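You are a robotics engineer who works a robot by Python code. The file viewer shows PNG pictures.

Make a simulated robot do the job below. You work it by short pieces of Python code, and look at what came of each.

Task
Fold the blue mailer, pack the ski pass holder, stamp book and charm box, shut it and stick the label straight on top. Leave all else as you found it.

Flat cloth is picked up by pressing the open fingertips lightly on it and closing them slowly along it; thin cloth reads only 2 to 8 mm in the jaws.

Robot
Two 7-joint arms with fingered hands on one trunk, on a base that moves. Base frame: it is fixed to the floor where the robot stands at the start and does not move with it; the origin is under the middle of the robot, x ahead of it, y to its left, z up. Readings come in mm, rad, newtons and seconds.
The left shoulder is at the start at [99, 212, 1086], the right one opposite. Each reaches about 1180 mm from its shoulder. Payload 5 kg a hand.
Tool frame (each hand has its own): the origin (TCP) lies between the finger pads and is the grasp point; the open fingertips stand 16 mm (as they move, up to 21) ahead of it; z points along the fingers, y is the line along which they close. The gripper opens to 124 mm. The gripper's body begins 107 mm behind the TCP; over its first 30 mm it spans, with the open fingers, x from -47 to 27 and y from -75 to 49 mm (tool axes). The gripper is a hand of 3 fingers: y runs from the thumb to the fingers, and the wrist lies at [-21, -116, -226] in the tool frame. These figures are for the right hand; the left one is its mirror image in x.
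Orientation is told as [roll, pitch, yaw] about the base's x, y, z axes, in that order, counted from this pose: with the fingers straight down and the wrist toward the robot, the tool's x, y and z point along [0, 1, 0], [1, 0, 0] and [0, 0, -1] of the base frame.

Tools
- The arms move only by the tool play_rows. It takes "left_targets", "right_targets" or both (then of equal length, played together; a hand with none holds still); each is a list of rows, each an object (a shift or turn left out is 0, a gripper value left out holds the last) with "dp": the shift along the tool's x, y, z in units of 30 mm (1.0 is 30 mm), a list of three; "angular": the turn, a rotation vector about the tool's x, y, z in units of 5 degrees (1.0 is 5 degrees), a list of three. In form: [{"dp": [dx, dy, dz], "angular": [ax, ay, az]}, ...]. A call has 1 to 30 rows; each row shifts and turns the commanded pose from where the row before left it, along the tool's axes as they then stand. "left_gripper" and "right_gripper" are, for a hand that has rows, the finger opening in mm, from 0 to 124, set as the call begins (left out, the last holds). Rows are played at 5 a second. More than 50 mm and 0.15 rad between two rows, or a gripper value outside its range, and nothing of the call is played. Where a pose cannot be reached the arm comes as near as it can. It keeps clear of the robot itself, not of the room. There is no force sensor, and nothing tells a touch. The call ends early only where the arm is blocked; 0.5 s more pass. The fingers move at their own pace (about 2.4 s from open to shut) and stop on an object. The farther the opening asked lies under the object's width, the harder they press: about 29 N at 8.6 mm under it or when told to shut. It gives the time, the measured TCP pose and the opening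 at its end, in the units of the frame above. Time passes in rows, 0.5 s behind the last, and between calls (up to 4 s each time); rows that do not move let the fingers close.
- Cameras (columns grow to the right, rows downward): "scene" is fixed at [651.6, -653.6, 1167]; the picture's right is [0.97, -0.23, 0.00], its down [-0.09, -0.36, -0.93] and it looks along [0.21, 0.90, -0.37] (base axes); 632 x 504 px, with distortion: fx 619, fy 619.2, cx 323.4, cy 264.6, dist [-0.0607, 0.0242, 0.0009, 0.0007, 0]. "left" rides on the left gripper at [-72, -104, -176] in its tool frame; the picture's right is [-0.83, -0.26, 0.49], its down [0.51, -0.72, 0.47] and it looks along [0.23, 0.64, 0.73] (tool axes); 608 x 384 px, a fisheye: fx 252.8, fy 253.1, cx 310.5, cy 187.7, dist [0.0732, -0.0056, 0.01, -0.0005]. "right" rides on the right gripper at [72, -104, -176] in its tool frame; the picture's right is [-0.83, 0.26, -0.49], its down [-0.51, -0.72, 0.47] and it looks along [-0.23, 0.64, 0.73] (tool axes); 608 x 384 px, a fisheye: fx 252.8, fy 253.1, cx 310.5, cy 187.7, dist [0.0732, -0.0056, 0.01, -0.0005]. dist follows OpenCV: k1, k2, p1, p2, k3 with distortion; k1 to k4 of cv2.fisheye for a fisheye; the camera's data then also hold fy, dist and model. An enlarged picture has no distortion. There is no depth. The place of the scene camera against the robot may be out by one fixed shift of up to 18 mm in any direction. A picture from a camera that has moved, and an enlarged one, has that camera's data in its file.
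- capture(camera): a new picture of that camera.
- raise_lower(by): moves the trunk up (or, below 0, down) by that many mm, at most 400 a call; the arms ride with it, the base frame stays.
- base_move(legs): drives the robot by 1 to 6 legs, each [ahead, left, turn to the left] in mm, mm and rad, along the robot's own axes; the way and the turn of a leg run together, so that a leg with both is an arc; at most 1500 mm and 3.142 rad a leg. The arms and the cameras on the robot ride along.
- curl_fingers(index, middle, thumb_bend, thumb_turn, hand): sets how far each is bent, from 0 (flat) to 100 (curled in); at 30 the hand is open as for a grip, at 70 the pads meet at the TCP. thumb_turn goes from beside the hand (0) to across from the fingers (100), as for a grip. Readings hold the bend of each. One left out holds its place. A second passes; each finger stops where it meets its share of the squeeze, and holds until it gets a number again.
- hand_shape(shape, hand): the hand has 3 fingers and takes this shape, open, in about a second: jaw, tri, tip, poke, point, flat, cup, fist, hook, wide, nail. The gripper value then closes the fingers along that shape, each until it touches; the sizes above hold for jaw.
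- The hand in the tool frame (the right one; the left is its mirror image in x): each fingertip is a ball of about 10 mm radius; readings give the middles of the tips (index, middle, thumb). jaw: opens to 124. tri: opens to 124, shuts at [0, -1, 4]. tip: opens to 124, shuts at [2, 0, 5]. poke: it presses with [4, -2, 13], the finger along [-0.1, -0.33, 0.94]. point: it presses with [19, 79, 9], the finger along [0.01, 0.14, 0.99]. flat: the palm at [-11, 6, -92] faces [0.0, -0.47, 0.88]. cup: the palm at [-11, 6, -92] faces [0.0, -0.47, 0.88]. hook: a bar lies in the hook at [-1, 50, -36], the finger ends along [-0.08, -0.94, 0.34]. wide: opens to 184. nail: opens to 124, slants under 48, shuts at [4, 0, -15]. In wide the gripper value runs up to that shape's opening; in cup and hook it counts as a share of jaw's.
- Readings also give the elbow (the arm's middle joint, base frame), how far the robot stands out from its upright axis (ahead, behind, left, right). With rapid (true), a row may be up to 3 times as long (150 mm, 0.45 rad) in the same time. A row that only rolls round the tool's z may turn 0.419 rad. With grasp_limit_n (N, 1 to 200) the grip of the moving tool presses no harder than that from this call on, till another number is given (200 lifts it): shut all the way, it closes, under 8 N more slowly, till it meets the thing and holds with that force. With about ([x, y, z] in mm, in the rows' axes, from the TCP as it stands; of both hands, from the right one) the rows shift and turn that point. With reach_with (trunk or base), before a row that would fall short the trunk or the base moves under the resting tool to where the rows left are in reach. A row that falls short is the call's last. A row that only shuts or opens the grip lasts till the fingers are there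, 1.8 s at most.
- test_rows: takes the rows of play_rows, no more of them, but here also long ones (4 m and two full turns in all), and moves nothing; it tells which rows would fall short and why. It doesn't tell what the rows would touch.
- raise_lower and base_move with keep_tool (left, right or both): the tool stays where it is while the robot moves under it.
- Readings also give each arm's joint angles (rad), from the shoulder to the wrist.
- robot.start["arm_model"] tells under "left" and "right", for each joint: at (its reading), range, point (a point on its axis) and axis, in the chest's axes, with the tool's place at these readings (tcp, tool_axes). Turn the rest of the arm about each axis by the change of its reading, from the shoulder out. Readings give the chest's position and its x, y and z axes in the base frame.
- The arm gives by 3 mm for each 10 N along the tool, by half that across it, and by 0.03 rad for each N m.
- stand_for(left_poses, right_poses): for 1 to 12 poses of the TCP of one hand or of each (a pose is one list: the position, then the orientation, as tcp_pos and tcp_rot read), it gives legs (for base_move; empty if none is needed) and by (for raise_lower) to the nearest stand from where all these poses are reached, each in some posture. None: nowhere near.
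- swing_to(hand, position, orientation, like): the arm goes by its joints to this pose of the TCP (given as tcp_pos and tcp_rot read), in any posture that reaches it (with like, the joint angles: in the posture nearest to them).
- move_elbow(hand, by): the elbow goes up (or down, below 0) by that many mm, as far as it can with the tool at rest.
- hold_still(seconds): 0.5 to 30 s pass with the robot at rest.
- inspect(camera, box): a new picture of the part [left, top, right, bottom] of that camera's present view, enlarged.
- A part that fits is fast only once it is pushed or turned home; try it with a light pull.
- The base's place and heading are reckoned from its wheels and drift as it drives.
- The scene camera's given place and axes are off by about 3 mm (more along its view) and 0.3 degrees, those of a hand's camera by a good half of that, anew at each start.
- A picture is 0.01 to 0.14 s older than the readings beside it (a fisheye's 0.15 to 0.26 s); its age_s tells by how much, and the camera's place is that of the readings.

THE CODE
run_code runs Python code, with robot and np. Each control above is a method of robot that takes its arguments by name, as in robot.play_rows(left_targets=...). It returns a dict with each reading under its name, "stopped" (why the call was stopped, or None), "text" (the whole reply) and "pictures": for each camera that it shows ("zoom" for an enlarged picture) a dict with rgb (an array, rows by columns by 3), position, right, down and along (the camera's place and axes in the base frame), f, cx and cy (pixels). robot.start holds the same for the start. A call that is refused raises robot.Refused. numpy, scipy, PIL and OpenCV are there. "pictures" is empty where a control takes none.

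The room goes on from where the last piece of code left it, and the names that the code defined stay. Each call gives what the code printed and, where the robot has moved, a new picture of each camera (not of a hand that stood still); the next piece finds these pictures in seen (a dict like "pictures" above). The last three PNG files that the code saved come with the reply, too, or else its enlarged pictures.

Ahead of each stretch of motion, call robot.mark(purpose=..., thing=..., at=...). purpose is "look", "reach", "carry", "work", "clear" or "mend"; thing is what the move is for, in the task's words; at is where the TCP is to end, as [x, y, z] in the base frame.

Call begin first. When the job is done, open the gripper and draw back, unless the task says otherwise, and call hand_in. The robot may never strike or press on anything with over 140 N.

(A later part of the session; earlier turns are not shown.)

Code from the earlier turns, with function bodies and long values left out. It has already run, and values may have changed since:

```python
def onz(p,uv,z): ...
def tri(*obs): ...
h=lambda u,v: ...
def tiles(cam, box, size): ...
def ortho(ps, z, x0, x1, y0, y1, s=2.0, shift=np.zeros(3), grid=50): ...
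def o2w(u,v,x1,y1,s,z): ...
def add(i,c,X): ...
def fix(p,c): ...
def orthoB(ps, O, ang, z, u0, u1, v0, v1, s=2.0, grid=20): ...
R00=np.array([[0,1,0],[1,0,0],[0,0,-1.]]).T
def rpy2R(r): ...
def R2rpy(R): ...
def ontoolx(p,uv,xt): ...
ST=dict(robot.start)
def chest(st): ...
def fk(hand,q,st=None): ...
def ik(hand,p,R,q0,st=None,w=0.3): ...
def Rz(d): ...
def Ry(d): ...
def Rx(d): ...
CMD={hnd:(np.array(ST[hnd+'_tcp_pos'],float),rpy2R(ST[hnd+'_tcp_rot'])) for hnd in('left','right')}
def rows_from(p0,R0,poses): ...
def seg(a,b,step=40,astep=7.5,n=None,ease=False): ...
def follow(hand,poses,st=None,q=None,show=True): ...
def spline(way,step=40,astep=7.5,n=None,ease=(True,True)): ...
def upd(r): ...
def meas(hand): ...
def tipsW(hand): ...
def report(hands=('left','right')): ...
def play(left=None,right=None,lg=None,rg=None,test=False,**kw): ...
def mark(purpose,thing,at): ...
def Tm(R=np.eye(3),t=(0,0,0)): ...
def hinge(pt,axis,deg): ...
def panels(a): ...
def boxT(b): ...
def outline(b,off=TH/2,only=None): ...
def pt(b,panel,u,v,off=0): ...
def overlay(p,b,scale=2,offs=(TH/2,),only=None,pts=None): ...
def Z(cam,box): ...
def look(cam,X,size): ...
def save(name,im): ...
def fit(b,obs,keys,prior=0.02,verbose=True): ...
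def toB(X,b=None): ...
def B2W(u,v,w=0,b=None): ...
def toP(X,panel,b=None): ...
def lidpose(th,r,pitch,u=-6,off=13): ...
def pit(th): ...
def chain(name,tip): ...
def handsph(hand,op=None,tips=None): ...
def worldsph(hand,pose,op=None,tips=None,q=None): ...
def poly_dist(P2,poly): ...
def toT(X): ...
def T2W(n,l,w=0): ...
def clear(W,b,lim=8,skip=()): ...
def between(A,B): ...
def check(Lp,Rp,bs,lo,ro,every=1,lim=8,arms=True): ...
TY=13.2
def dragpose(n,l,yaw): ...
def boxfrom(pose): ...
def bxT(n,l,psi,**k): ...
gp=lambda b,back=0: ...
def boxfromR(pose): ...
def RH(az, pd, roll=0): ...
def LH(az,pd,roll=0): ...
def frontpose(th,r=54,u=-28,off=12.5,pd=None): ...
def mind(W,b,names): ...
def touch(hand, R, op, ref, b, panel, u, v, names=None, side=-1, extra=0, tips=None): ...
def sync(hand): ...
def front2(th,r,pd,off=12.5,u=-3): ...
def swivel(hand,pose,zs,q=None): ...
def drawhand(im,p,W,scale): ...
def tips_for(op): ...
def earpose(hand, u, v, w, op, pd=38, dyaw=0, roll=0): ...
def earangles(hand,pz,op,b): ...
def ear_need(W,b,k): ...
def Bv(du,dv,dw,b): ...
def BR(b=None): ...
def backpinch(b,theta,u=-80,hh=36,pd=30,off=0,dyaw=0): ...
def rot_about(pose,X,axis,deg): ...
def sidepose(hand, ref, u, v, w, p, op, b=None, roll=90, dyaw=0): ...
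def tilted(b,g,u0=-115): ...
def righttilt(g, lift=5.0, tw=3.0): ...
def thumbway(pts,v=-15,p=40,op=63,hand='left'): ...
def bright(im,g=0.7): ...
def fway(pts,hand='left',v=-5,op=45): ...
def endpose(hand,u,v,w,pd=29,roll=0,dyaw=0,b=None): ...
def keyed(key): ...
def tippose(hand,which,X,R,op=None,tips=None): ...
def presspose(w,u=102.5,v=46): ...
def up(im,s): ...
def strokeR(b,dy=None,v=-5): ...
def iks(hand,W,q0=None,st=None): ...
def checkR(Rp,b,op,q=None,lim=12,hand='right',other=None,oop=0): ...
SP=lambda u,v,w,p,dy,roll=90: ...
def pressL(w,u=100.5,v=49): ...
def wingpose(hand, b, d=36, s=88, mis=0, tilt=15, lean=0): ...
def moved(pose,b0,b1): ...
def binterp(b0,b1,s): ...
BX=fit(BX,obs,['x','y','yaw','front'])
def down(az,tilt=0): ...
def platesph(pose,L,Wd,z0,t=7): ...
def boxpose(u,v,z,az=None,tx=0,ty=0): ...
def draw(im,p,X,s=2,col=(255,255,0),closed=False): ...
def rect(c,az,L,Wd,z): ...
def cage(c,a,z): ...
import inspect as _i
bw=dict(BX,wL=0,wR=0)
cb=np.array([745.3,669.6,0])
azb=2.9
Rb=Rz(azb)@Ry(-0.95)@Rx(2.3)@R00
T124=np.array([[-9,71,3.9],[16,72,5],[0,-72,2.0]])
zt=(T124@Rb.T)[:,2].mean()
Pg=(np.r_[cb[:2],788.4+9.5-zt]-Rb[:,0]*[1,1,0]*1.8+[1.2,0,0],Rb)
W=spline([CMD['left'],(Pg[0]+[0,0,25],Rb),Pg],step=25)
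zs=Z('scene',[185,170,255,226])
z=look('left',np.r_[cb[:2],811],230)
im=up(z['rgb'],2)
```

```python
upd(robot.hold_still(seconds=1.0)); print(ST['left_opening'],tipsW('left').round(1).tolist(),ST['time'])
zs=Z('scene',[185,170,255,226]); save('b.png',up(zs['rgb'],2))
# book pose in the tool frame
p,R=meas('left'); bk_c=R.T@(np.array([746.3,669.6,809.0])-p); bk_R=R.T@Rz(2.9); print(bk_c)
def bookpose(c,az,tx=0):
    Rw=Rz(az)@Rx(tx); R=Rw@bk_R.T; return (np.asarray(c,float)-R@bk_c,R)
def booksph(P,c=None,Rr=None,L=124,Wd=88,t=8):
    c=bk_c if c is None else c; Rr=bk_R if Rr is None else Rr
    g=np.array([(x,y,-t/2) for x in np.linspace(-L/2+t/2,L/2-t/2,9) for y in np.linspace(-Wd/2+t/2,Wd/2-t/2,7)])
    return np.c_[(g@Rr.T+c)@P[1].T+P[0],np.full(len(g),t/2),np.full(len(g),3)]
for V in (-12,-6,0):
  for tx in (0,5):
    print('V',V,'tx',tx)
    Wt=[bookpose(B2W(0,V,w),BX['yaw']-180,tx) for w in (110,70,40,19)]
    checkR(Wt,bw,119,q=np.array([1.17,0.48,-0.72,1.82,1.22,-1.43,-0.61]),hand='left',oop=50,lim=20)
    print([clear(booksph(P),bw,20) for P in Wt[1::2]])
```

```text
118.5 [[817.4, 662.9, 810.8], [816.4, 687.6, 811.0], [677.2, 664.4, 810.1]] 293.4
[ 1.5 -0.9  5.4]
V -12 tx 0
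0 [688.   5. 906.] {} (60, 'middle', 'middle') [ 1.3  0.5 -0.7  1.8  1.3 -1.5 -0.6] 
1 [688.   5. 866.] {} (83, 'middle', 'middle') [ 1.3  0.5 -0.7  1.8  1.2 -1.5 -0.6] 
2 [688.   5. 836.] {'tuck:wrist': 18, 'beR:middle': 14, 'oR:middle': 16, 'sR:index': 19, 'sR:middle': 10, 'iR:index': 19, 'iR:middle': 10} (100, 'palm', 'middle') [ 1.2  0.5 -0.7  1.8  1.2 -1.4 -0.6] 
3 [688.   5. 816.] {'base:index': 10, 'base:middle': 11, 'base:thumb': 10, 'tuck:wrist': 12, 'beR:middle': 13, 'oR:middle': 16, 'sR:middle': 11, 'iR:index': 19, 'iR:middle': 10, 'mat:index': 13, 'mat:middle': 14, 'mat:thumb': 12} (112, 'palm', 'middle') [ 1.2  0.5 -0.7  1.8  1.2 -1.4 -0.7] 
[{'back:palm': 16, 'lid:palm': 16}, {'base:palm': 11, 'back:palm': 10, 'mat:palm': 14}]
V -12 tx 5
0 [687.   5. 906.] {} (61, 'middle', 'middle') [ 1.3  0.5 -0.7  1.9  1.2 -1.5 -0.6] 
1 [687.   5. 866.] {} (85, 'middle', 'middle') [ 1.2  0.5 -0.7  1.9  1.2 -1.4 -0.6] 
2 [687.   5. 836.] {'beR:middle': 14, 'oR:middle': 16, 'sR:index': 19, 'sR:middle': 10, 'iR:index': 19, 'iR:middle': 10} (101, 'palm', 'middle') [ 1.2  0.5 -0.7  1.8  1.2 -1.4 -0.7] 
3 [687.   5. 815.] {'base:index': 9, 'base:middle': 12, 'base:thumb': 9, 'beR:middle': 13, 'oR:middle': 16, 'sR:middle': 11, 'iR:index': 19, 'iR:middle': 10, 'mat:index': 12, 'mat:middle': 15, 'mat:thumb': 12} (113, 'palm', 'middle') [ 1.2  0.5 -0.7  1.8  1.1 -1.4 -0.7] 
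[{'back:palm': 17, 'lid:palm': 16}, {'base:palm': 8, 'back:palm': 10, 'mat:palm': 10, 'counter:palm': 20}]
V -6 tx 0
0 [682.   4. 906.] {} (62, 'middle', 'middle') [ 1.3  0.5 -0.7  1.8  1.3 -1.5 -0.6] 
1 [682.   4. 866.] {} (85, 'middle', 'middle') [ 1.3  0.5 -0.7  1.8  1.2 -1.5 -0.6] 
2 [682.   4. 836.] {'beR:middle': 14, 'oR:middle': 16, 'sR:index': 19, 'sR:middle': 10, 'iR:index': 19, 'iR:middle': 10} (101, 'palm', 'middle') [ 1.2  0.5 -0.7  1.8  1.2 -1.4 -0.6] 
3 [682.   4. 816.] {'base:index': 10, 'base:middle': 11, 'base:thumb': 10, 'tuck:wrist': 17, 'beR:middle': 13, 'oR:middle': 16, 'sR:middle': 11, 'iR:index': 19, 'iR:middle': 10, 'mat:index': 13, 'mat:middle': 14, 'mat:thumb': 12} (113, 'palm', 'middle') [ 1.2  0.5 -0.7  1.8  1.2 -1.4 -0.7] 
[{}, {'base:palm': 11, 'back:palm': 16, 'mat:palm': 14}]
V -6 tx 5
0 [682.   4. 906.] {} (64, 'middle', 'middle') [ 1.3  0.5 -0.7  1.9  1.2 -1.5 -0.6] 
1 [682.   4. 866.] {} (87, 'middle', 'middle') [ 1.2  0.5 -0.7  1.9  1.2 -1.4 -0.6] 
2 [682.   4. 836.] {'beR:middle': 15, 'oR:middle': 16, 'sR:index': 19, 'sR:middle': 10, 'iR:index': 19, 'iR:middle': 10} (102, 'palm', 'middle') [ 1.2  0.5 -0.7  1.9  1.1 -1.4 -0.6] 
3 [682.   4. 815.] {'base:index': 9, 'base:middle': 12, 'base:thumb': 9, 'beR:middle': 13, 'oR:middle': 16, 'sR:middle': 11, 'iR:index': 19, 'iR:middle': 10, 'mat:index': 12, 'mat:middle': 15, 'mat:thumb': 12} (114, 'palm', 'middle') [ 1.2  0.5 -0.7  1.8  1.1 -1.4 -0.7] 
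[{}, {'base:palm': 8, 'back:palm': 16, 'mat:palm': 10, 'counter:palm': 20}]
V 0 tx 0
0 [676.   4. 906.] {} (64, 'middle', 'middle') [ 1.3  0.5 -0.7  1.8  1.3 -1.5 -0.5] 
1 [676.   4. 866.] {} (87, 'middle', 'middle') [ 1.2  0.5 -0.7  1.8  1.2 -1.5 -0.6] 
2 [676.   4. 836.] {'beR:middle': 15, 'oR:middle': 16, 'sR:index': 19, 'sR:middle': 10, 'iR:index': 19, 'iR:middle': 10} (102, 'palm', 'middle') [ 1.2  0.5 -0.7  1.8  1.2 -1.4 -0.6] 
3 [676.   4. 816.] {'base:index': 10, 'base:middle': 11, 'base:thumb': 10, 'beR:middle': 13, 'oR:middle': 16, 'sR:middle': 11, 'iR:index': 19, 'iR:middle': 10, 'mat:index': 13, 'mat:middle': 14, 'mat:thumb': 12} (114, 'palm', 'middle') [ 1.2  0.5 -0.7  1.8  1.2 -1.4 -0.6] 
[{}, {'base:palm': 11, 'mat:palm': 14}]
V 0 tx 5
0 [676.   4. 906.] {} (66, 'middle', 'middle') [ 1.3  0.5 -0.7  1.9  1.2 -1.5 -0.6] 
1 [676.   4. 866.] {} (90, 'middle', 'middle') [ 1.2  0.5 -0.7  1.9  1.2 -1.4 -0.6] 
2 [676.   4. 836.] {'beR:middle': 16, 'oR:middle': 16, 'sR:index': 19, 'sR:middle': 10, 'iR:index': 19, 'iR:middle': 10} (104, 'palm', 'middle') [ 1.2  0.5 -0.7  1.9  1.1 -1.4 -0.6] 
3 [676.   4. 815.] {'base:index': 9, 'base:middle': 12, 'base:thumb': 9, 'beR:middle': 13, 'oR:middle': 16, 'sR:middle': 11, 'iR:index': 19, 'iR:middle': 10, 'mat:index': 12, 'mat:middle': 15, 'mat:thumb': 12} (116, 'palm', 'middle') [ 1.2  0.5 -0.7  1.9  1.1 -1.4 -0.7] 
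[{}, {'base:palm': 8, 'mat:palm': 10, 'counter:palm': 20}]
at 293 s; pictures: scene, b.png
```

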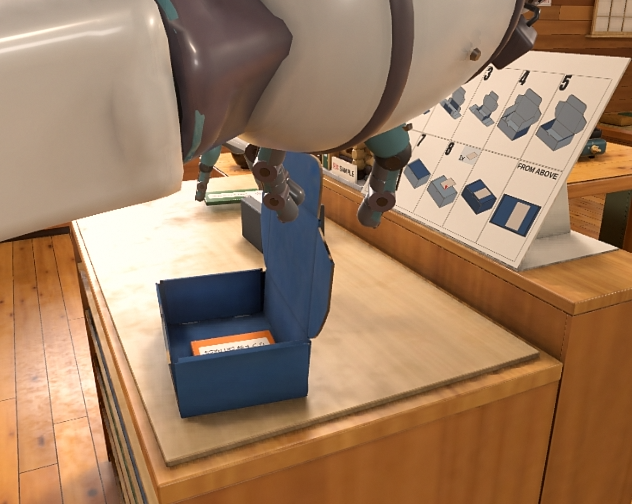

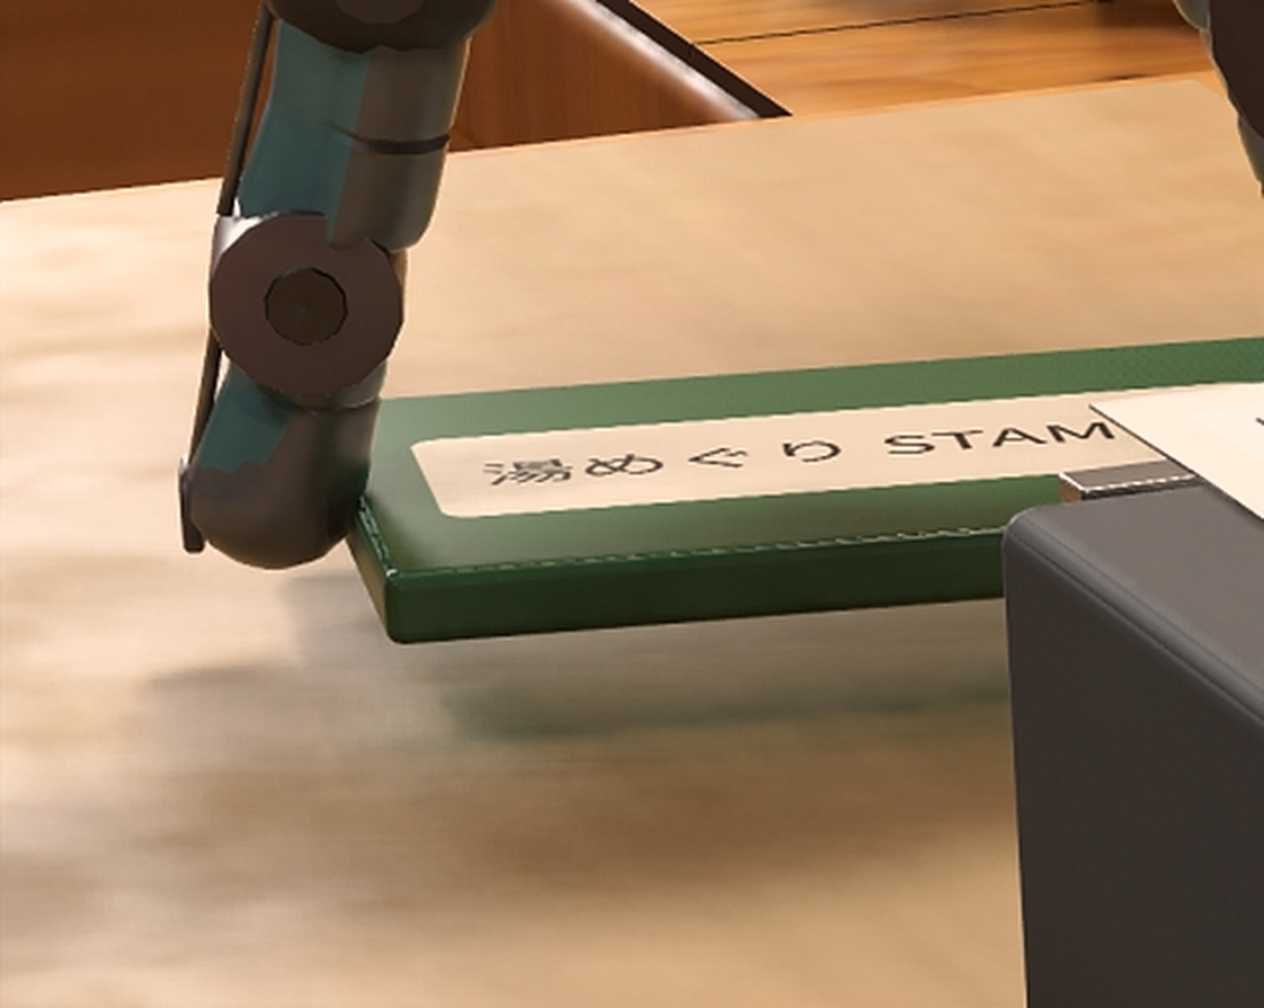

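```python
azE=BX['yaw']-180
way=[CMD['left'],bookpose([700,590,822],-8),bookpose([640,430,845],-38),bookpose([648,250,886],-68),bookpose(B2W(95,-2,100),-82),bookpose(B2W(12,-6,88),azE),bookpose(B2W(5,-7,60),azE)]
Wc=spline(way,step=36,astep=5.5)
print(len(Wc))
checkR(Wc,bw,119,hand='left',oop=50,lim=12)
print([(i,clear(booksph(P),bw,16)) for i,P in enumerate(Wc) if clear(booksph(P),bw,16)])
play(left=Wc,test=True)
```

```text
23
0 [737. 653. 818.] {} (661, 'cam', 'middle') [ 0.8  1.  -0.1  1.5  1.  -1.1 -0. ] 
1 [719. 624. 822.] {} (644, 'cam', 'middle') [ 0.7  1.  -0.   1.6  1.  -1.1 -0. ] 
2 [703. 593. 827.] {} (627, 'cam', 'middle') [ 0.7  1.1 -0.   1.7  1.1 -1.1 -0.1] 
3 [689. 564. 831.] {} (615, 'cam', 'middle') [ 0.6  1.1  0.   1.7  1.1 -1.1 -0.1] 
4 [674. 536. 834.] {} (605, 'cam', 'middle') [ 0.6  1.1  0.   1.8  1.2 -1.1 -0.1] 
5 [660. 508. 838.] {'disp:index': 22} (585, 'palm', 'middle') [ 0.6  1.1  0.   1.8  1.2 -1.1 -0.2] 
6 [649. 480. 842.] {'disp:index': 28, 'disp:middle': 9} (555, 'index', 'middle') [ 0.6  1.1  0.   1.9  1.2 -1.1 -0.2] 
7 [642. 452. 846.] {'disp:middle': 23} (523, 'index', 'middle') [ 0.6  1.1  0.   1.9  1.3 -1.1 -0.3] 
8 [640. 422. 851.] {} (490, 'index', 'middle') [ 0.6  1.1 -0.   1.9  1.3 -1.2 -0.3] 
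9 [640. 392. 858.] {} (456, 'index', 'middle') [ 0.7  1.  -0.1  2.   1.3 -1.2 -0.4] 
10 [641. 361. 867.] {} (421, 'index', 'middle') [ 0.8  1.  -0.1  2.   1.3 -1.3 -0.4] 
11 [642. 329. 876.] {} (384, 'middle', 'middle') [ 0.8  0.9 -0.2  2.   1.3 -1.4 -0.5] 
12 [644. 296. 884.] {} (346, 'middle', 'middle') [ 0.9  0.9 -0.2  2.   1.3 -1.4 -0.5] 
13 [646. 264. 890.] {} (309, 'middle', 'middle') [ 0.9  0.8 -0.2  2.   1.3 -1.5 -0.6] 
14 [648. 230. 892.] {} (274, 'middle', 'middle') [ 1.   0.8 -0.3  2.   1.3 -1.5 -0.6] 
15 [653. 195. 894.] {} (238, 'middle', 'middle') [ 1.   0.7 -0.3  2.   1.3 -1.6 -0.6] 
16 [660. 161. 895.] {} (204, 'middle', 'middle') [ 1.1  0.6 -0.4  1.9  1.3 -1.6 -0.6] 
17 [666. 127. 896.] {} (170, 'middle', 'middle') [ 1.1  0.6 -0.4  1.9  1.3 -1.6 -0.6] 
18 [671.  93. 896.] {} (138, 'middle', 'middle') [ 1.1  0.5 -0.5  1.9  1.2 -1.6 -0.6] 
19 [676.  58. 894.] {} (110, 'middle', 'middle') [ 1.2  0.5 -0.5  1.9  1.2 -1.6 -0.6] 
20 [680.  24. 888.] {} (87, 'middle', 'middle') [ 1.2  0.4 -0.5  1.8  1.2 -1.6 -0.6] 
21 [682.  11. 869.] {} (88, 'middle', 'middle') [ 1.2  0.4 -0.6  1.8  1.2 -1.6 -0.6] 
22 [683.   9. 856.] {} (95, 'middle', 'middle') [ 1.2  0.4 -0.6  1.8  1.1 -1.6 -0.7] 
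[(7, {'disp:palm': 28}), (8, {'disp:palm': 35})]
every row is in reach
left fingertips at the last pose, as now bent (base frame): [[679.0, -62.0, 853.0], [704.0, -60.0, 853.0], [677.0, 79.0, 852.0]]
at 293 s; pictures: scene
```

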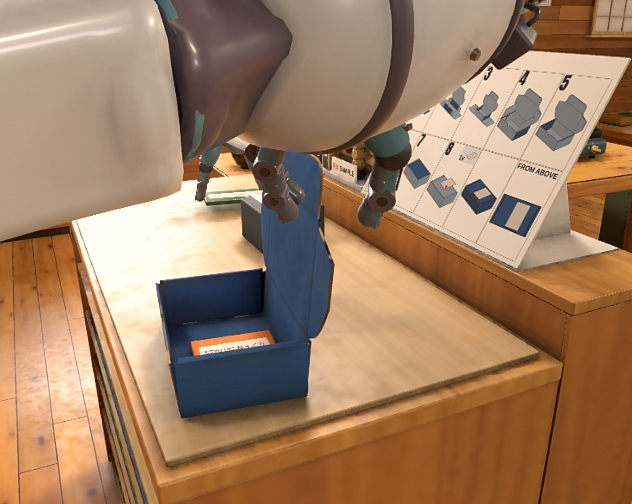

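```python
Pe=bookpose(B2W(4,-7,18),azE)
way=[CMD['left'],bookpose([672,600,824],-8),bookpose([606,450,848],-38),bookpose([628,260,886],-68),bookpose(B2W(95,-2,100),-82),bookpose(B2W(14,-6,90),azE),bookpose(B2W(5,-7,60),azE)]
Wc=spline(way,step=36,astep=5.5,ease=(True,False))+[bookpose(B2W(4,-7,w),azE) for w in (40,26,18,18)]
print(len(Wc))
import io,contextlib
def brief(f,*a,**k):
    s=io.StringIO()
    with contextlib.redirect_stdout(s): r=f(*a,**k)
    for l in s.getvalue().splitlines():
        if '{}' not in l or 'ERR' in l: print(l)
    return r
brief(checkR,Wc,bw,119,hand='left',oop=50,lim=12)
bad=[(i,clear(booksph(P),bw,12)) for i,P in enumerate(Wc) if clear(booksph(P),bw,12)]; print(bad)
ok=all(('disp' not in k or v>20) for i,c in bad for k,v in c.items())
if ok:
    mark('carry','stamp book',Pe[0])
    play(left=Wc)
    report(('left',))
    z=look('right',B2W(0,0,0),120); save('a.png',up(z['rgb'],2))
    z=look('scene',B2W(0,0,40),220); save('b.png',up(z['rgb'],2))
```

```text
27
25 [683.   8. 814.] {'base:index': 9, 'base:middle': 10, 'base:thumb': 9, 'mat:thumb': 11} (117, 'palm', 'middle') [ 1.1  0.4 -0.6  1.8  1.1 -1.5 -0.7] 
26 [683.   8. 814.] {'base:index': 9, 'base:middle': 10, 'base:thumb': 9, 'mat:thumb': 11} (117, 'palm', 'middle') [ 1.1  0.4 -0.6  1.8  1.1 -1.5 -0.7] 
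[(25, {'base:palm': 10}), (26, {'base:palm': 10})]
left tcp [682.3   5.8 816. ] err [-0.4 -2.7  1.5] roterr [-0.4 -0.3 -0.1] open 35.8 wide bend [58.0, 61.0, 57.0, 100.0] 
   tips [[-8.0, 27.7, 5.2], [14.9, 22.7, 5.1], [-0.3, -32.1, 4.1]] elbow [377.3, 410.1, 891.5] q [1.201, 0.473, -0.714, 1.775, 1.216, -1.412, -0.66]
t 299.3 stopped None chest [59.3, -0.4, 1220.0]
at 300 s; pictures: scene, left, a.png, b.png
```

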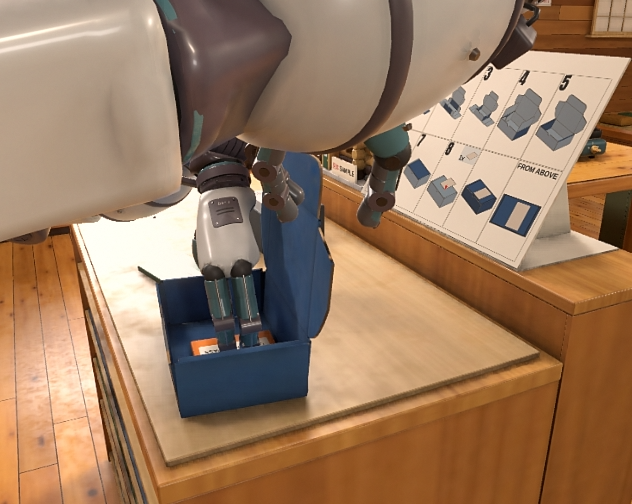

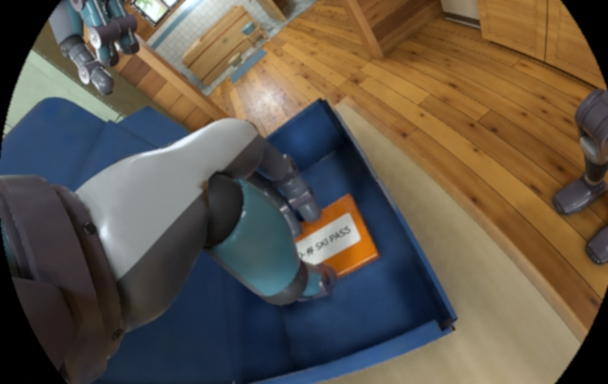

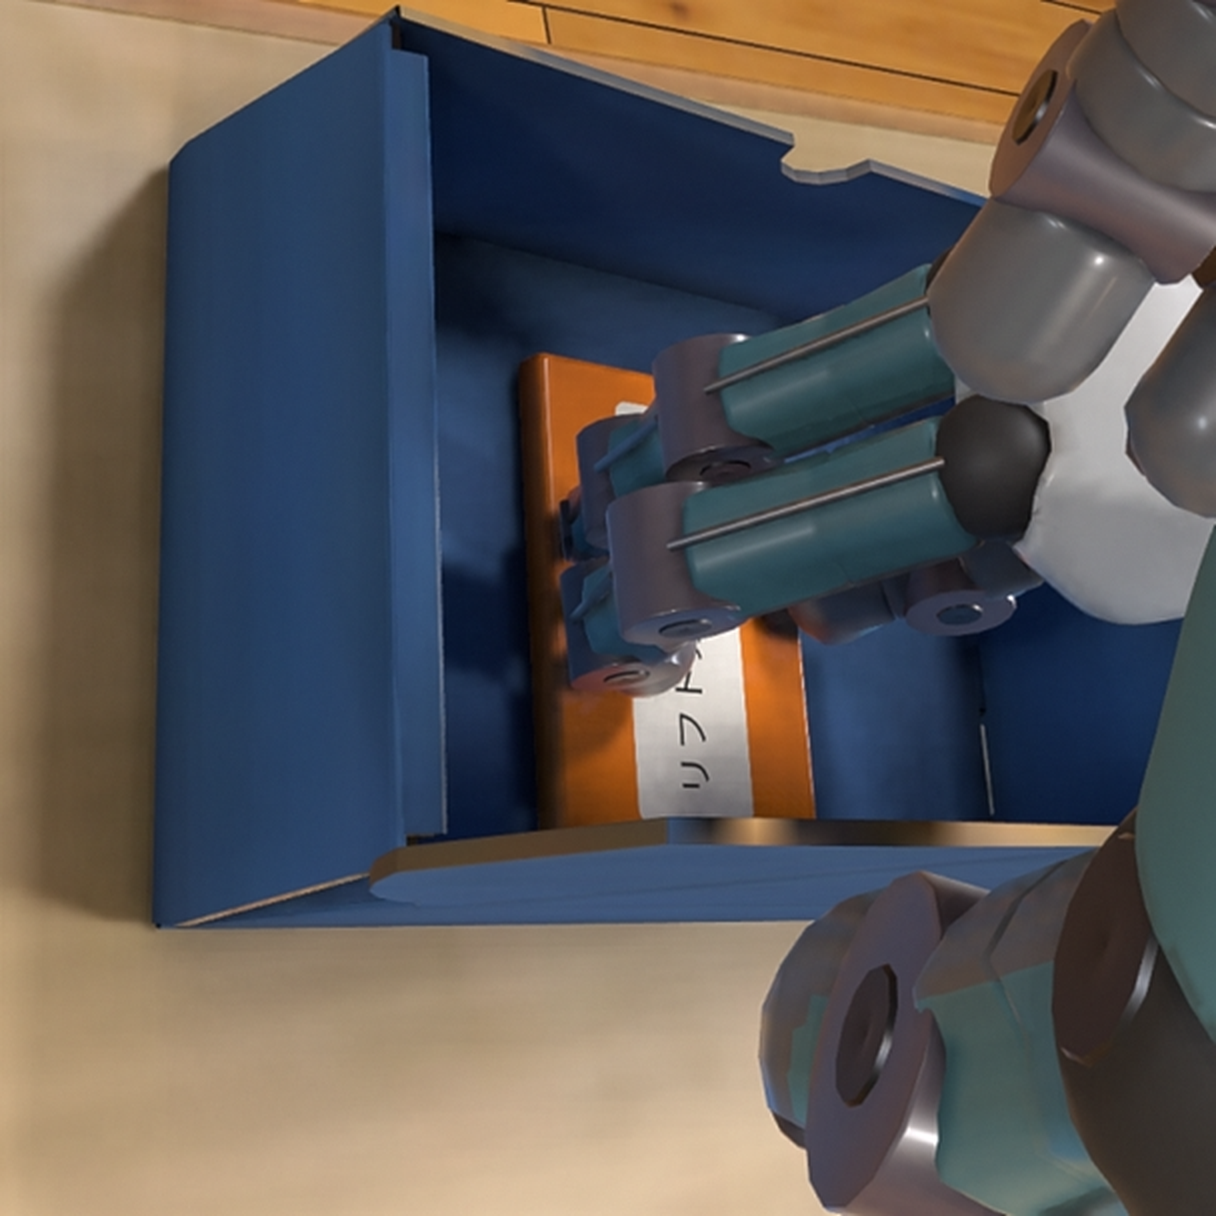

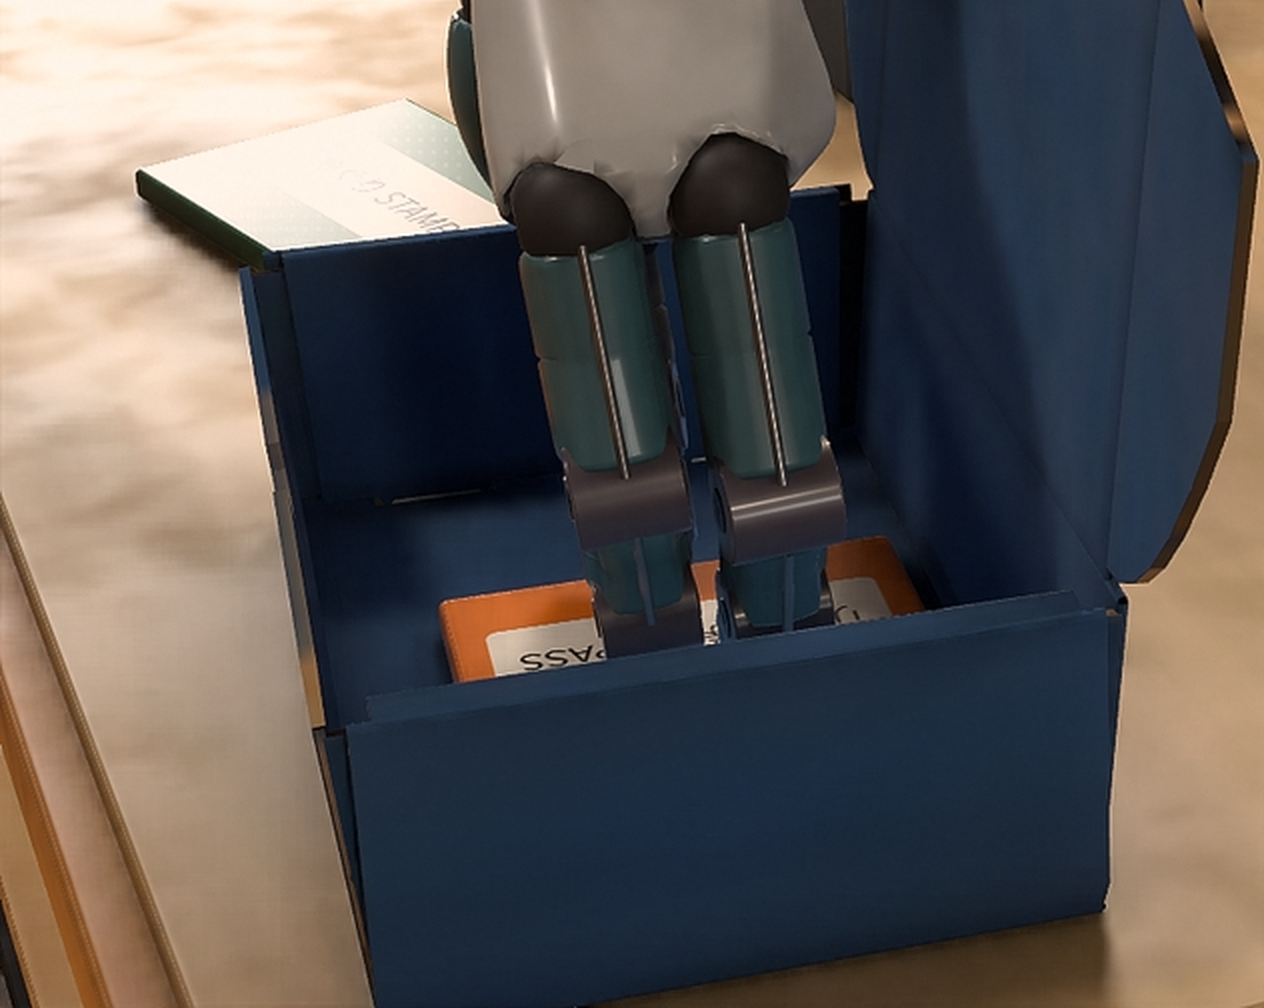

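```python
c1=onz(z,h(138,171),796.4)[0]; c2=onz(z,h(408,99),796.4)[0]; c3=onz(z,h(268,252),796.4)[0]
print(c1,c2,np.linalg.norm(c1-c2),np.degrees(np.arctan2(*(c3-c1)[[1,0]])),np.degrees(np.arctan2(*(c2-c1)[[1,0]])))
d=(c3-c1)/np.linalg.norm(c3-c1); cb=(c1+c2)/2+d*62; print(cb,toT(cb[None]),toB(cb))
upd(robot.hold_still(seconds=0.5)); report(('left',))
z2=look('scene',cb,110); save('a.png',up(z2['rgb'],2))
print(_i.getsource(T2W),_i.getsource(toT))
```

```text
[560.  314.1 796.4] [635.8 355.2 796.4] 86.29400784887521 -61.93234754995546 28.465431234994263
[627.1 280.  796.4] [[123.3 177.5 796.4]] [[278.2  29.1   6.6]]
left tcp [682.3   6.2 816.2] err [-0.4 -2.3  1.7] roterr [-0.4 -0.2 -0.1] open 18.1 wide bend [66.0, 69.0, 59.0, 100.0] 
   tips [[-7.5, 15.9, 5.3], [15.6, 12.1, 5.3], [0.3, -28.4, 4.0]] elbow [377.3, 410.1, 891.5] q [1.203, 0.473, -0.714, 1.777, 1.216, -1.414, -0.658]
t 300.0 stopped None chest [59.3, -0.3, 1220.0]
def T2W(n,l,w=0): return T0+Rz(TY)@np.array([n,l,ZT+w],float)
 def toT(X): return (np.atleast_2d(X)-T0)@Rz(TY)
at 300 s; pictures: scene, left, a.png
```

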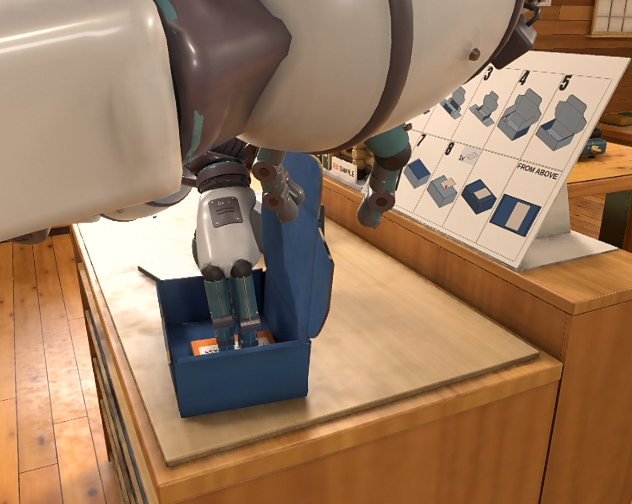

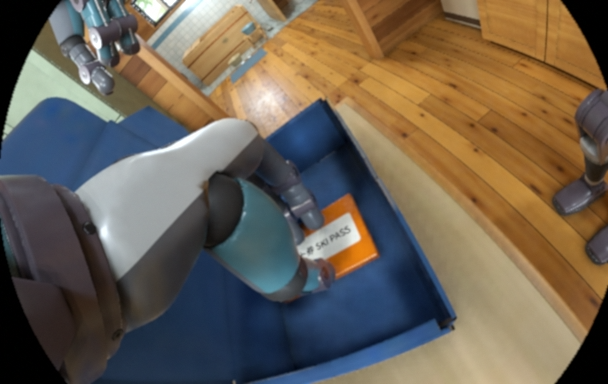

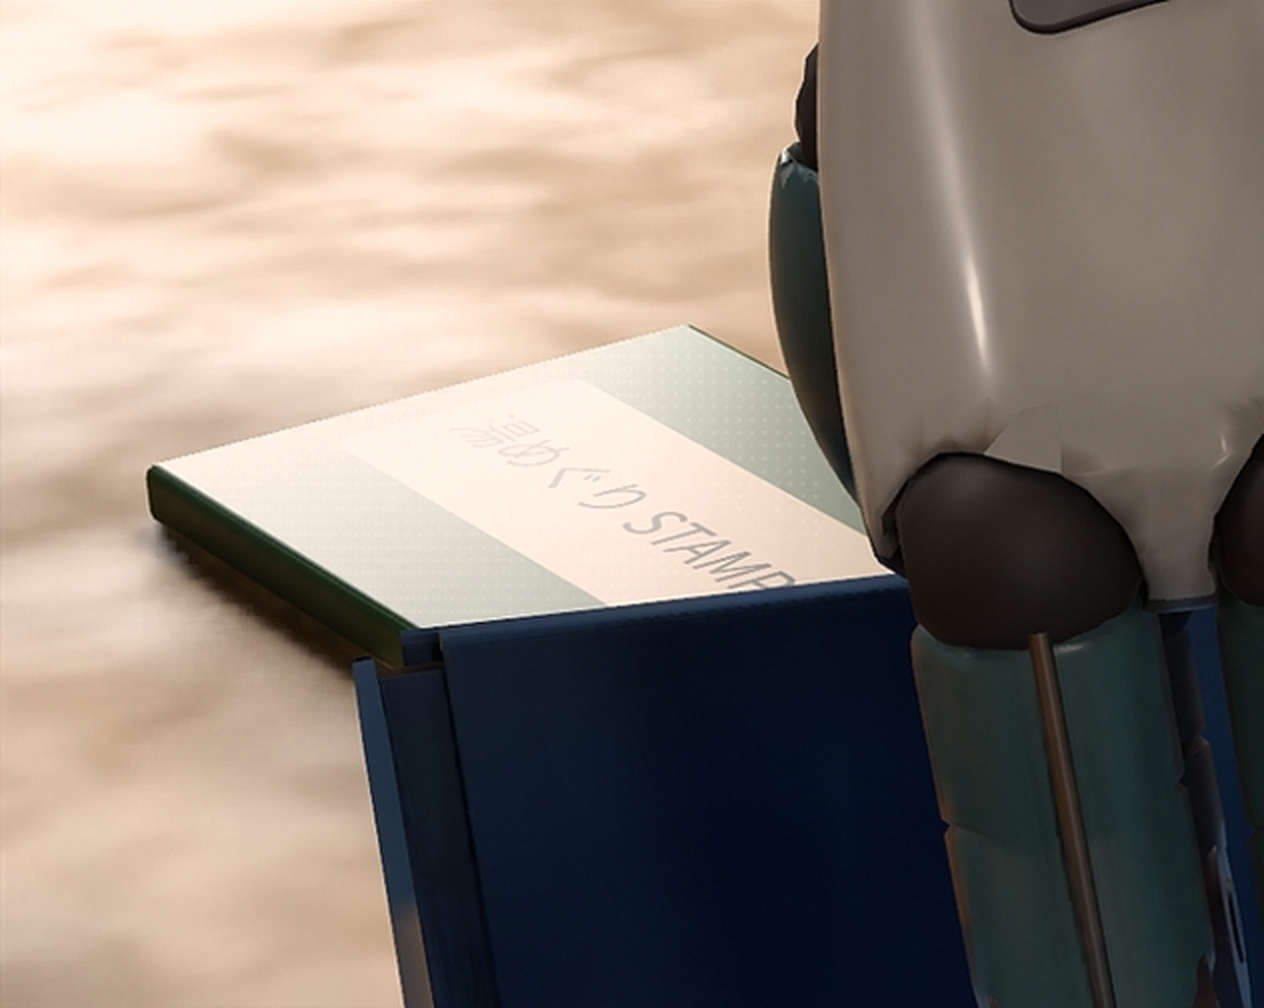

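```python
azb=-61.9
def bgrip(c,az,z,off=28):
    R=Rz(az)@Ry(-0.7)@Rx(2.0)@R00
    return (np.r_[c[:2],z]-Rz(az)@np.array([0,off,0.]),R)
P0=CMD['left']; Pb=bgrip(cb,azb,850)
W=spline([P0,(P0[0]+[-3,0,72],P0[1]),(np.array([655,120,905.]),down(-77)),(Pb[0]+[4,-12,30],Pb[1]),Pb],step=42,astep=7)
ops=[min(140,18+11*(i+1)) for i in range(len(W))]
brief(checkR,W,bw,ops,hand='left',oop=50,lim=12); print(len(W))
mark('mend','stamp book',Pb[0])
play(left=W+[Pb,Pb],lg=140,grasp_limit_n=200)
report(('left',))
z=look('left',np.r_[cb[:2],796],200); im=up(z['rgb'],2); draw(im,z,rect(cb,azb,124,88,796.4),closed=True); save('a.png',im)
```

```text
11
left tcp [602.5 266.4 849.2] err [ 0.1 -0.4 -0.8] roterr [ 0.1 -0.2 -0. ] open 135.2 wide bend [26.0, 27.0, 14.0, 97.0] 
   tips [[-7.8, 77.4, 1.2], [16.0, 80.1, -0.1], [-0.3, -81.8, -1.2]] elbow [195.0, 597.3, 948.6] q [0.813, 0.956, -0.293, 2.086, 1.333, -1.29, -0.469]
t 302.9 stopped None chest [61.0, 0.5, 1219.8]
at 303 s; pictures: scene, left, a.png
```

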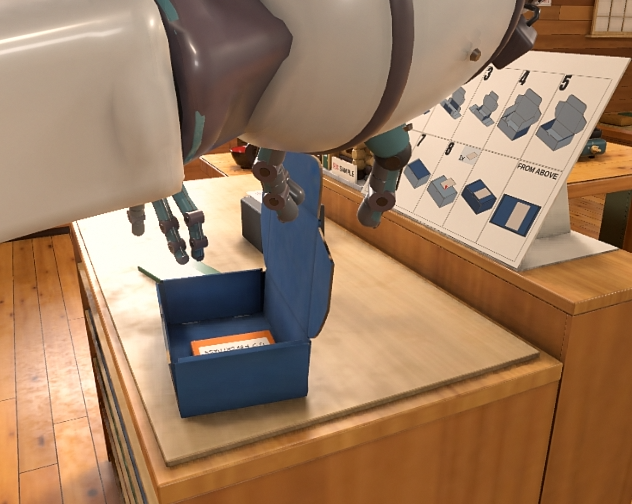

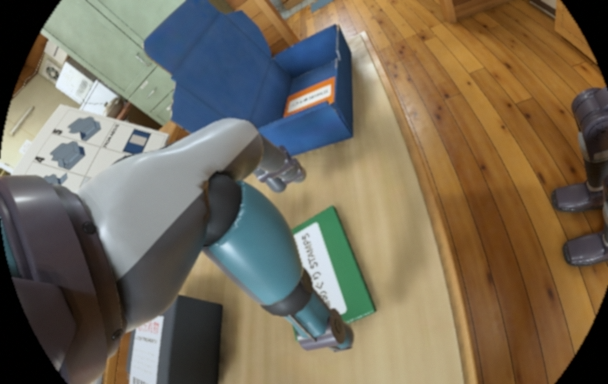

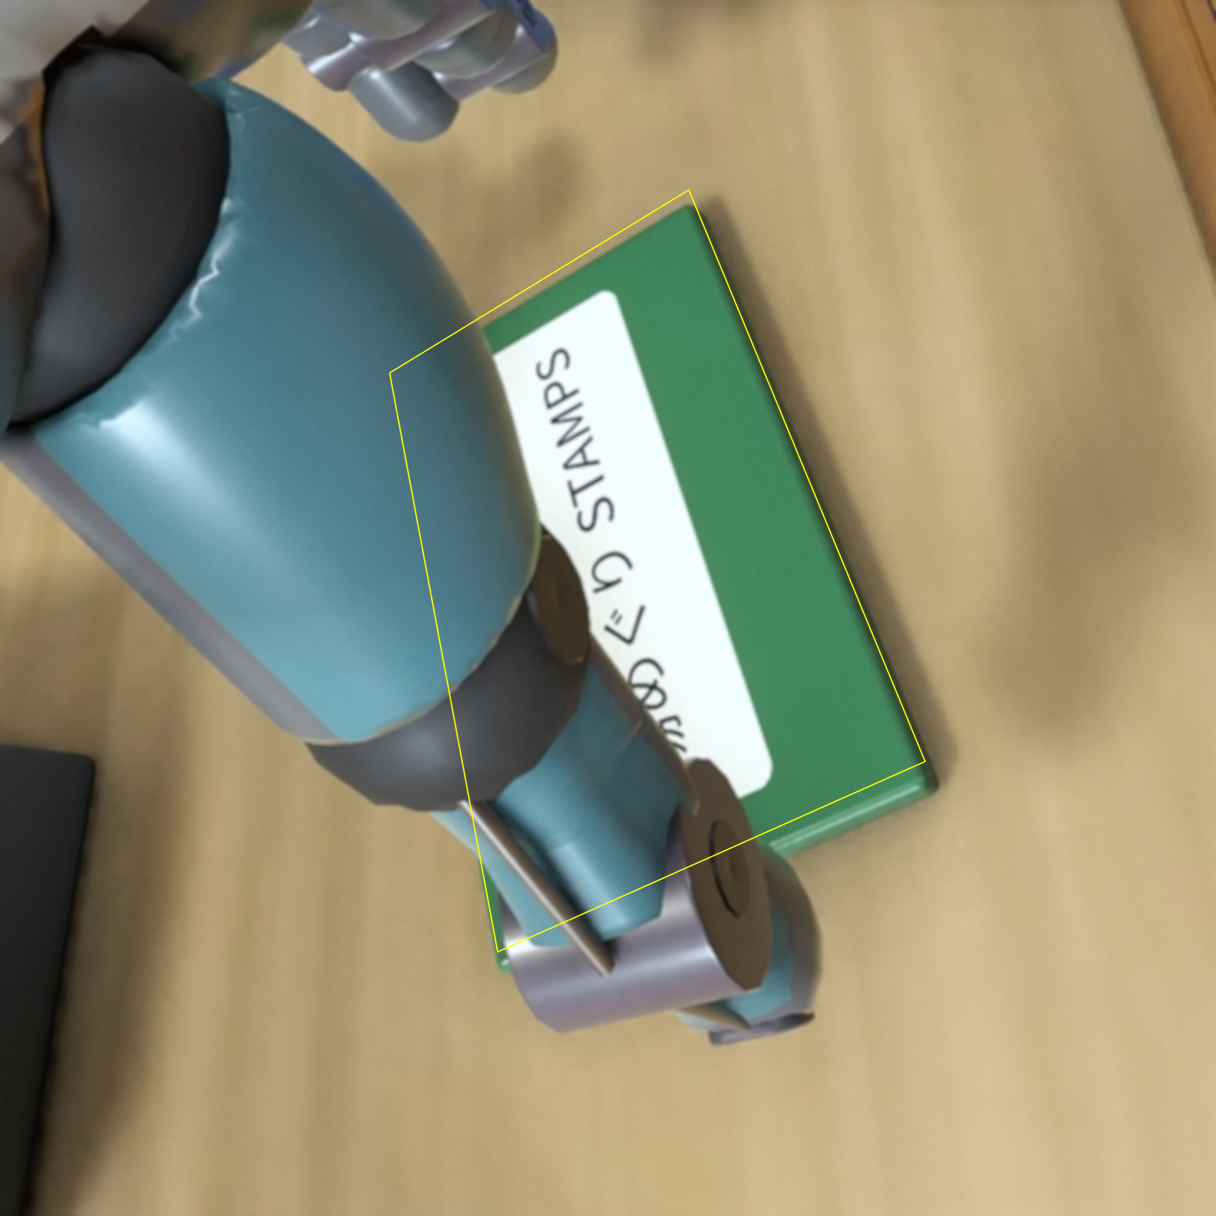

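```python
c=[onz(z,h(*X),796.4)[0] for X in [(692,202),(931,783),(497,970)]]
print(np.round(c,1),(c[0]+c[2])/2,np.linalg.norm(c[0]-c[1]),np.linalg.norm(c[1]-c[2]),np.degrees(np.arctan2(*(c[0]-c[1])[[1,0]])),np.degrees(np.arctan2(*(c[2]-c[1])[[1,0]])))
ze=look('left',T2W(0,170,-2.8),170)
im=up(ze['rgb'],2)
draw(im,ze,[T2W(2.5,60,-2.8),T2W(2.5,280,-2.8)])
for l in (100,150,200,250): draw(im,ze,[T2W(2.5,l,-2.8),T2W(12.5,l,-2.8)])
save('a.png',im); save('b.png',up(ze['rgb'],2))
```

```text
[[616.1 207.8 796.4]
 [557.9 317.  796.4]
 [636.1 358.1 796.4]] [626.1 283.  796.4] 123.69575578715427 88.34651295284065 -61.94467681925761 27.741068773662466
at 303 s; pictures: a.png, b.png
```

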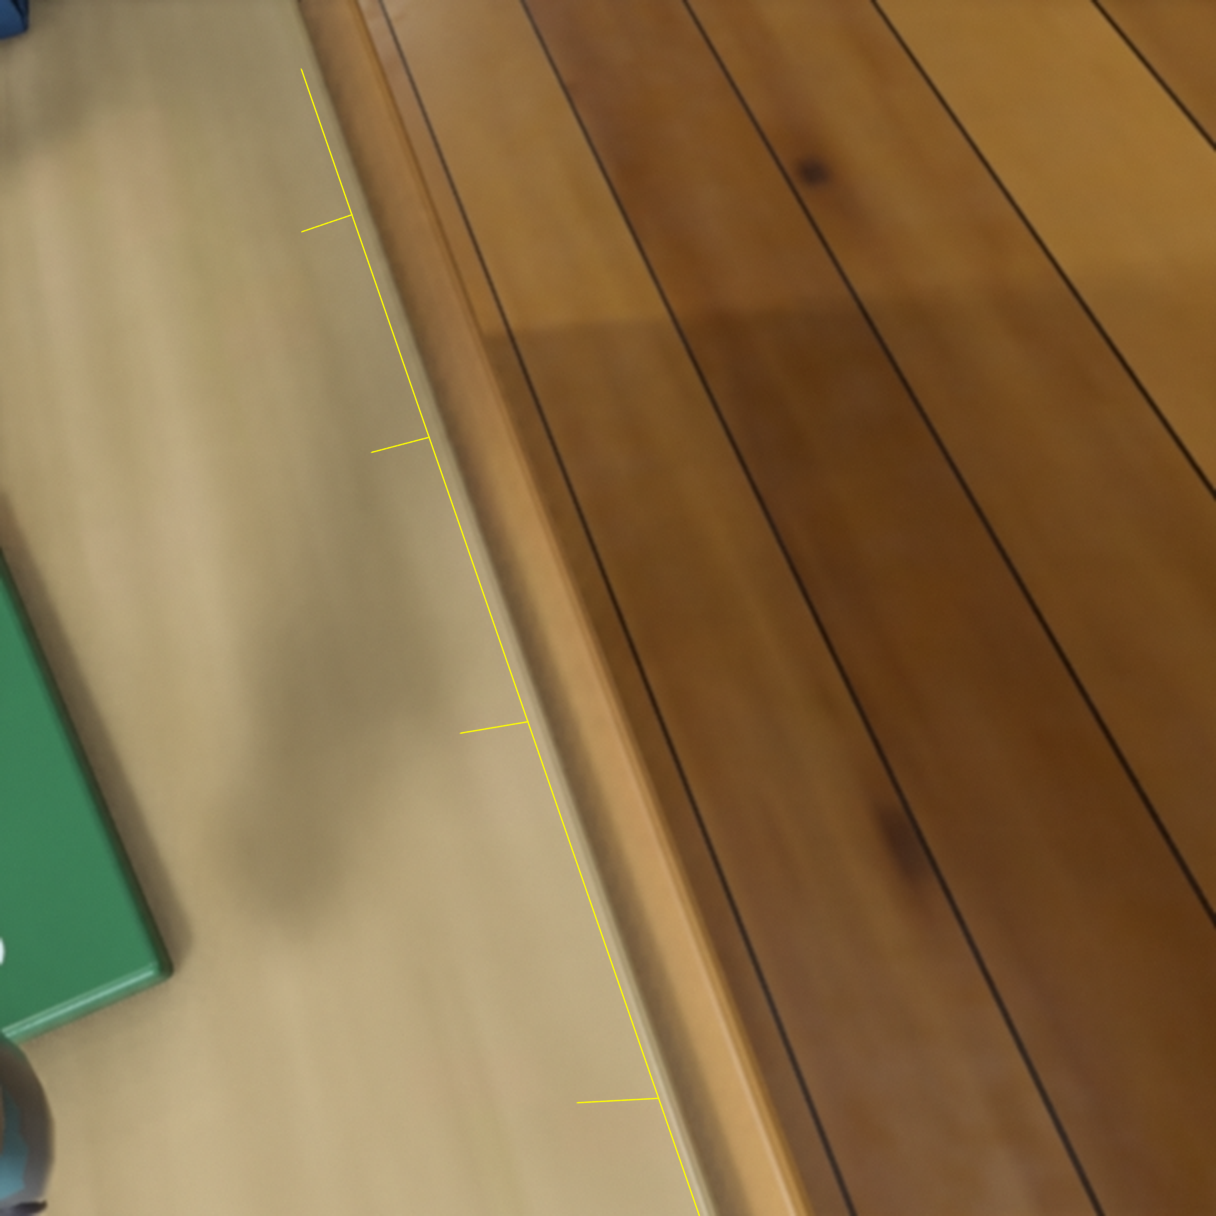

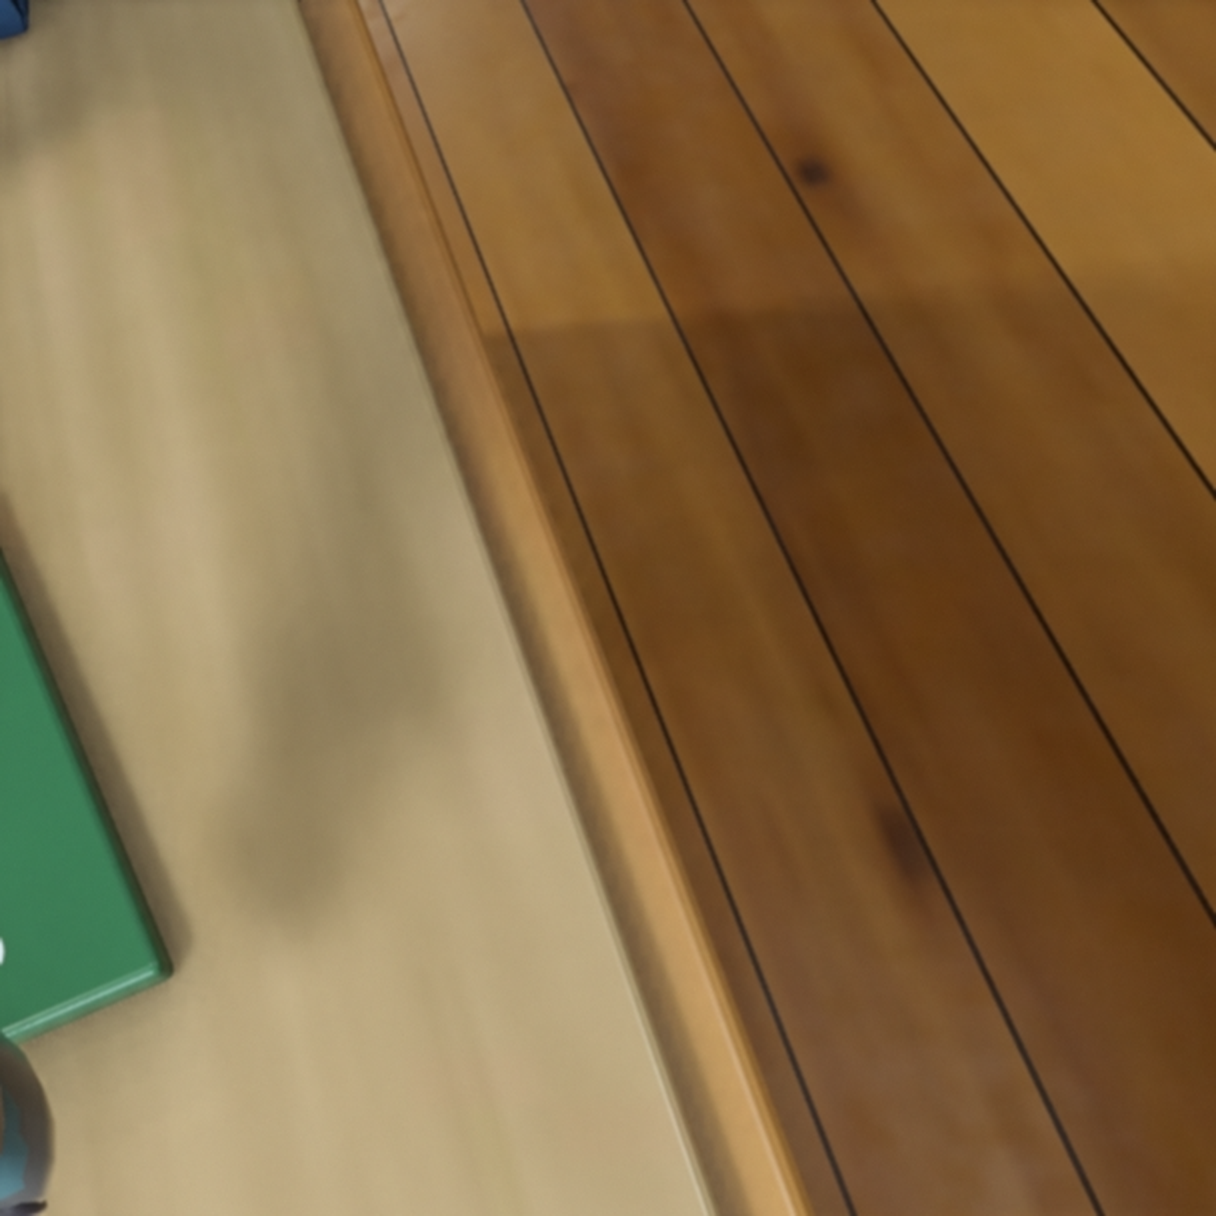

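```python
cb=np.array([626.1,283.0,0]); azb=-61.9
Pg=bgrip(cb,azb,802.6)
W=spline([CMD['left'],Pg],step=22)
mark('mend','stamp book',Pg[0])
play(left=W)
play(left=[Pg],lg=117,grasp_limit_n=8)
report(('left',)); print(tipsW('left'))
azS=TY-90-6.4
cS=T2W(11.5,175); PS=bgrip(cS,azS,802.8)
T=np.array([[-9,70,4],[16,70,5],[0,-70,3.]])@PS[1].T+PS[0]; print(toT(T).round(1), toT(np.array(rect(cS,azS,124,88,796))).round(1))
z=look('left',np.r_[cb[:2],796],230); im=up(z['rgb'],2); draw(im,z,rect(cb,azb,124,88,796.4),closed=True); save('a.png',im)
Ws=spline([Pg,PS],step=20,astep=4); print(len(Ws)); q=brief(checkR,Ws,bw,119,hand='left',oop=50,lim=-1)
```

```text
left tcp [602.3 269.3 803.4] err [ 0.9 -0.5  0.8] roterr [ 0.1 -0.2 -0. ] open 130.4 wide bend [33.0, 29.0, 38.0, 97.0] 
   tips [[-7.7, 63.5, 6.3], [16.5, 75.8, 2.0], [0.0, -74.4, -0.2]] elbow [179.2, 590.1, 933.8] q [0.745, 0.934, -0.3, 2.049, 1.292, -1.236, -0.529]
t 305.2 stopped None chest [59.6, -0.3, 1219.5]
[[625.6 209.7 797.6]
 [652.6 210.2 803. ]
 [567.3 334.9 802.7]]
[[-32.9 109.5 799.3]
 [ -8.1 106.7 799.2]
 [ -8.4 247.6 798.9]] [[ 48.3 108.5 796. ]
 [-39.1 118.3 796. ]
 [-25.3 241.5 796. ]
 [ 62.1 231.7 796. ]]
8
at 305 s; pictures: scene, left, a.png
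```

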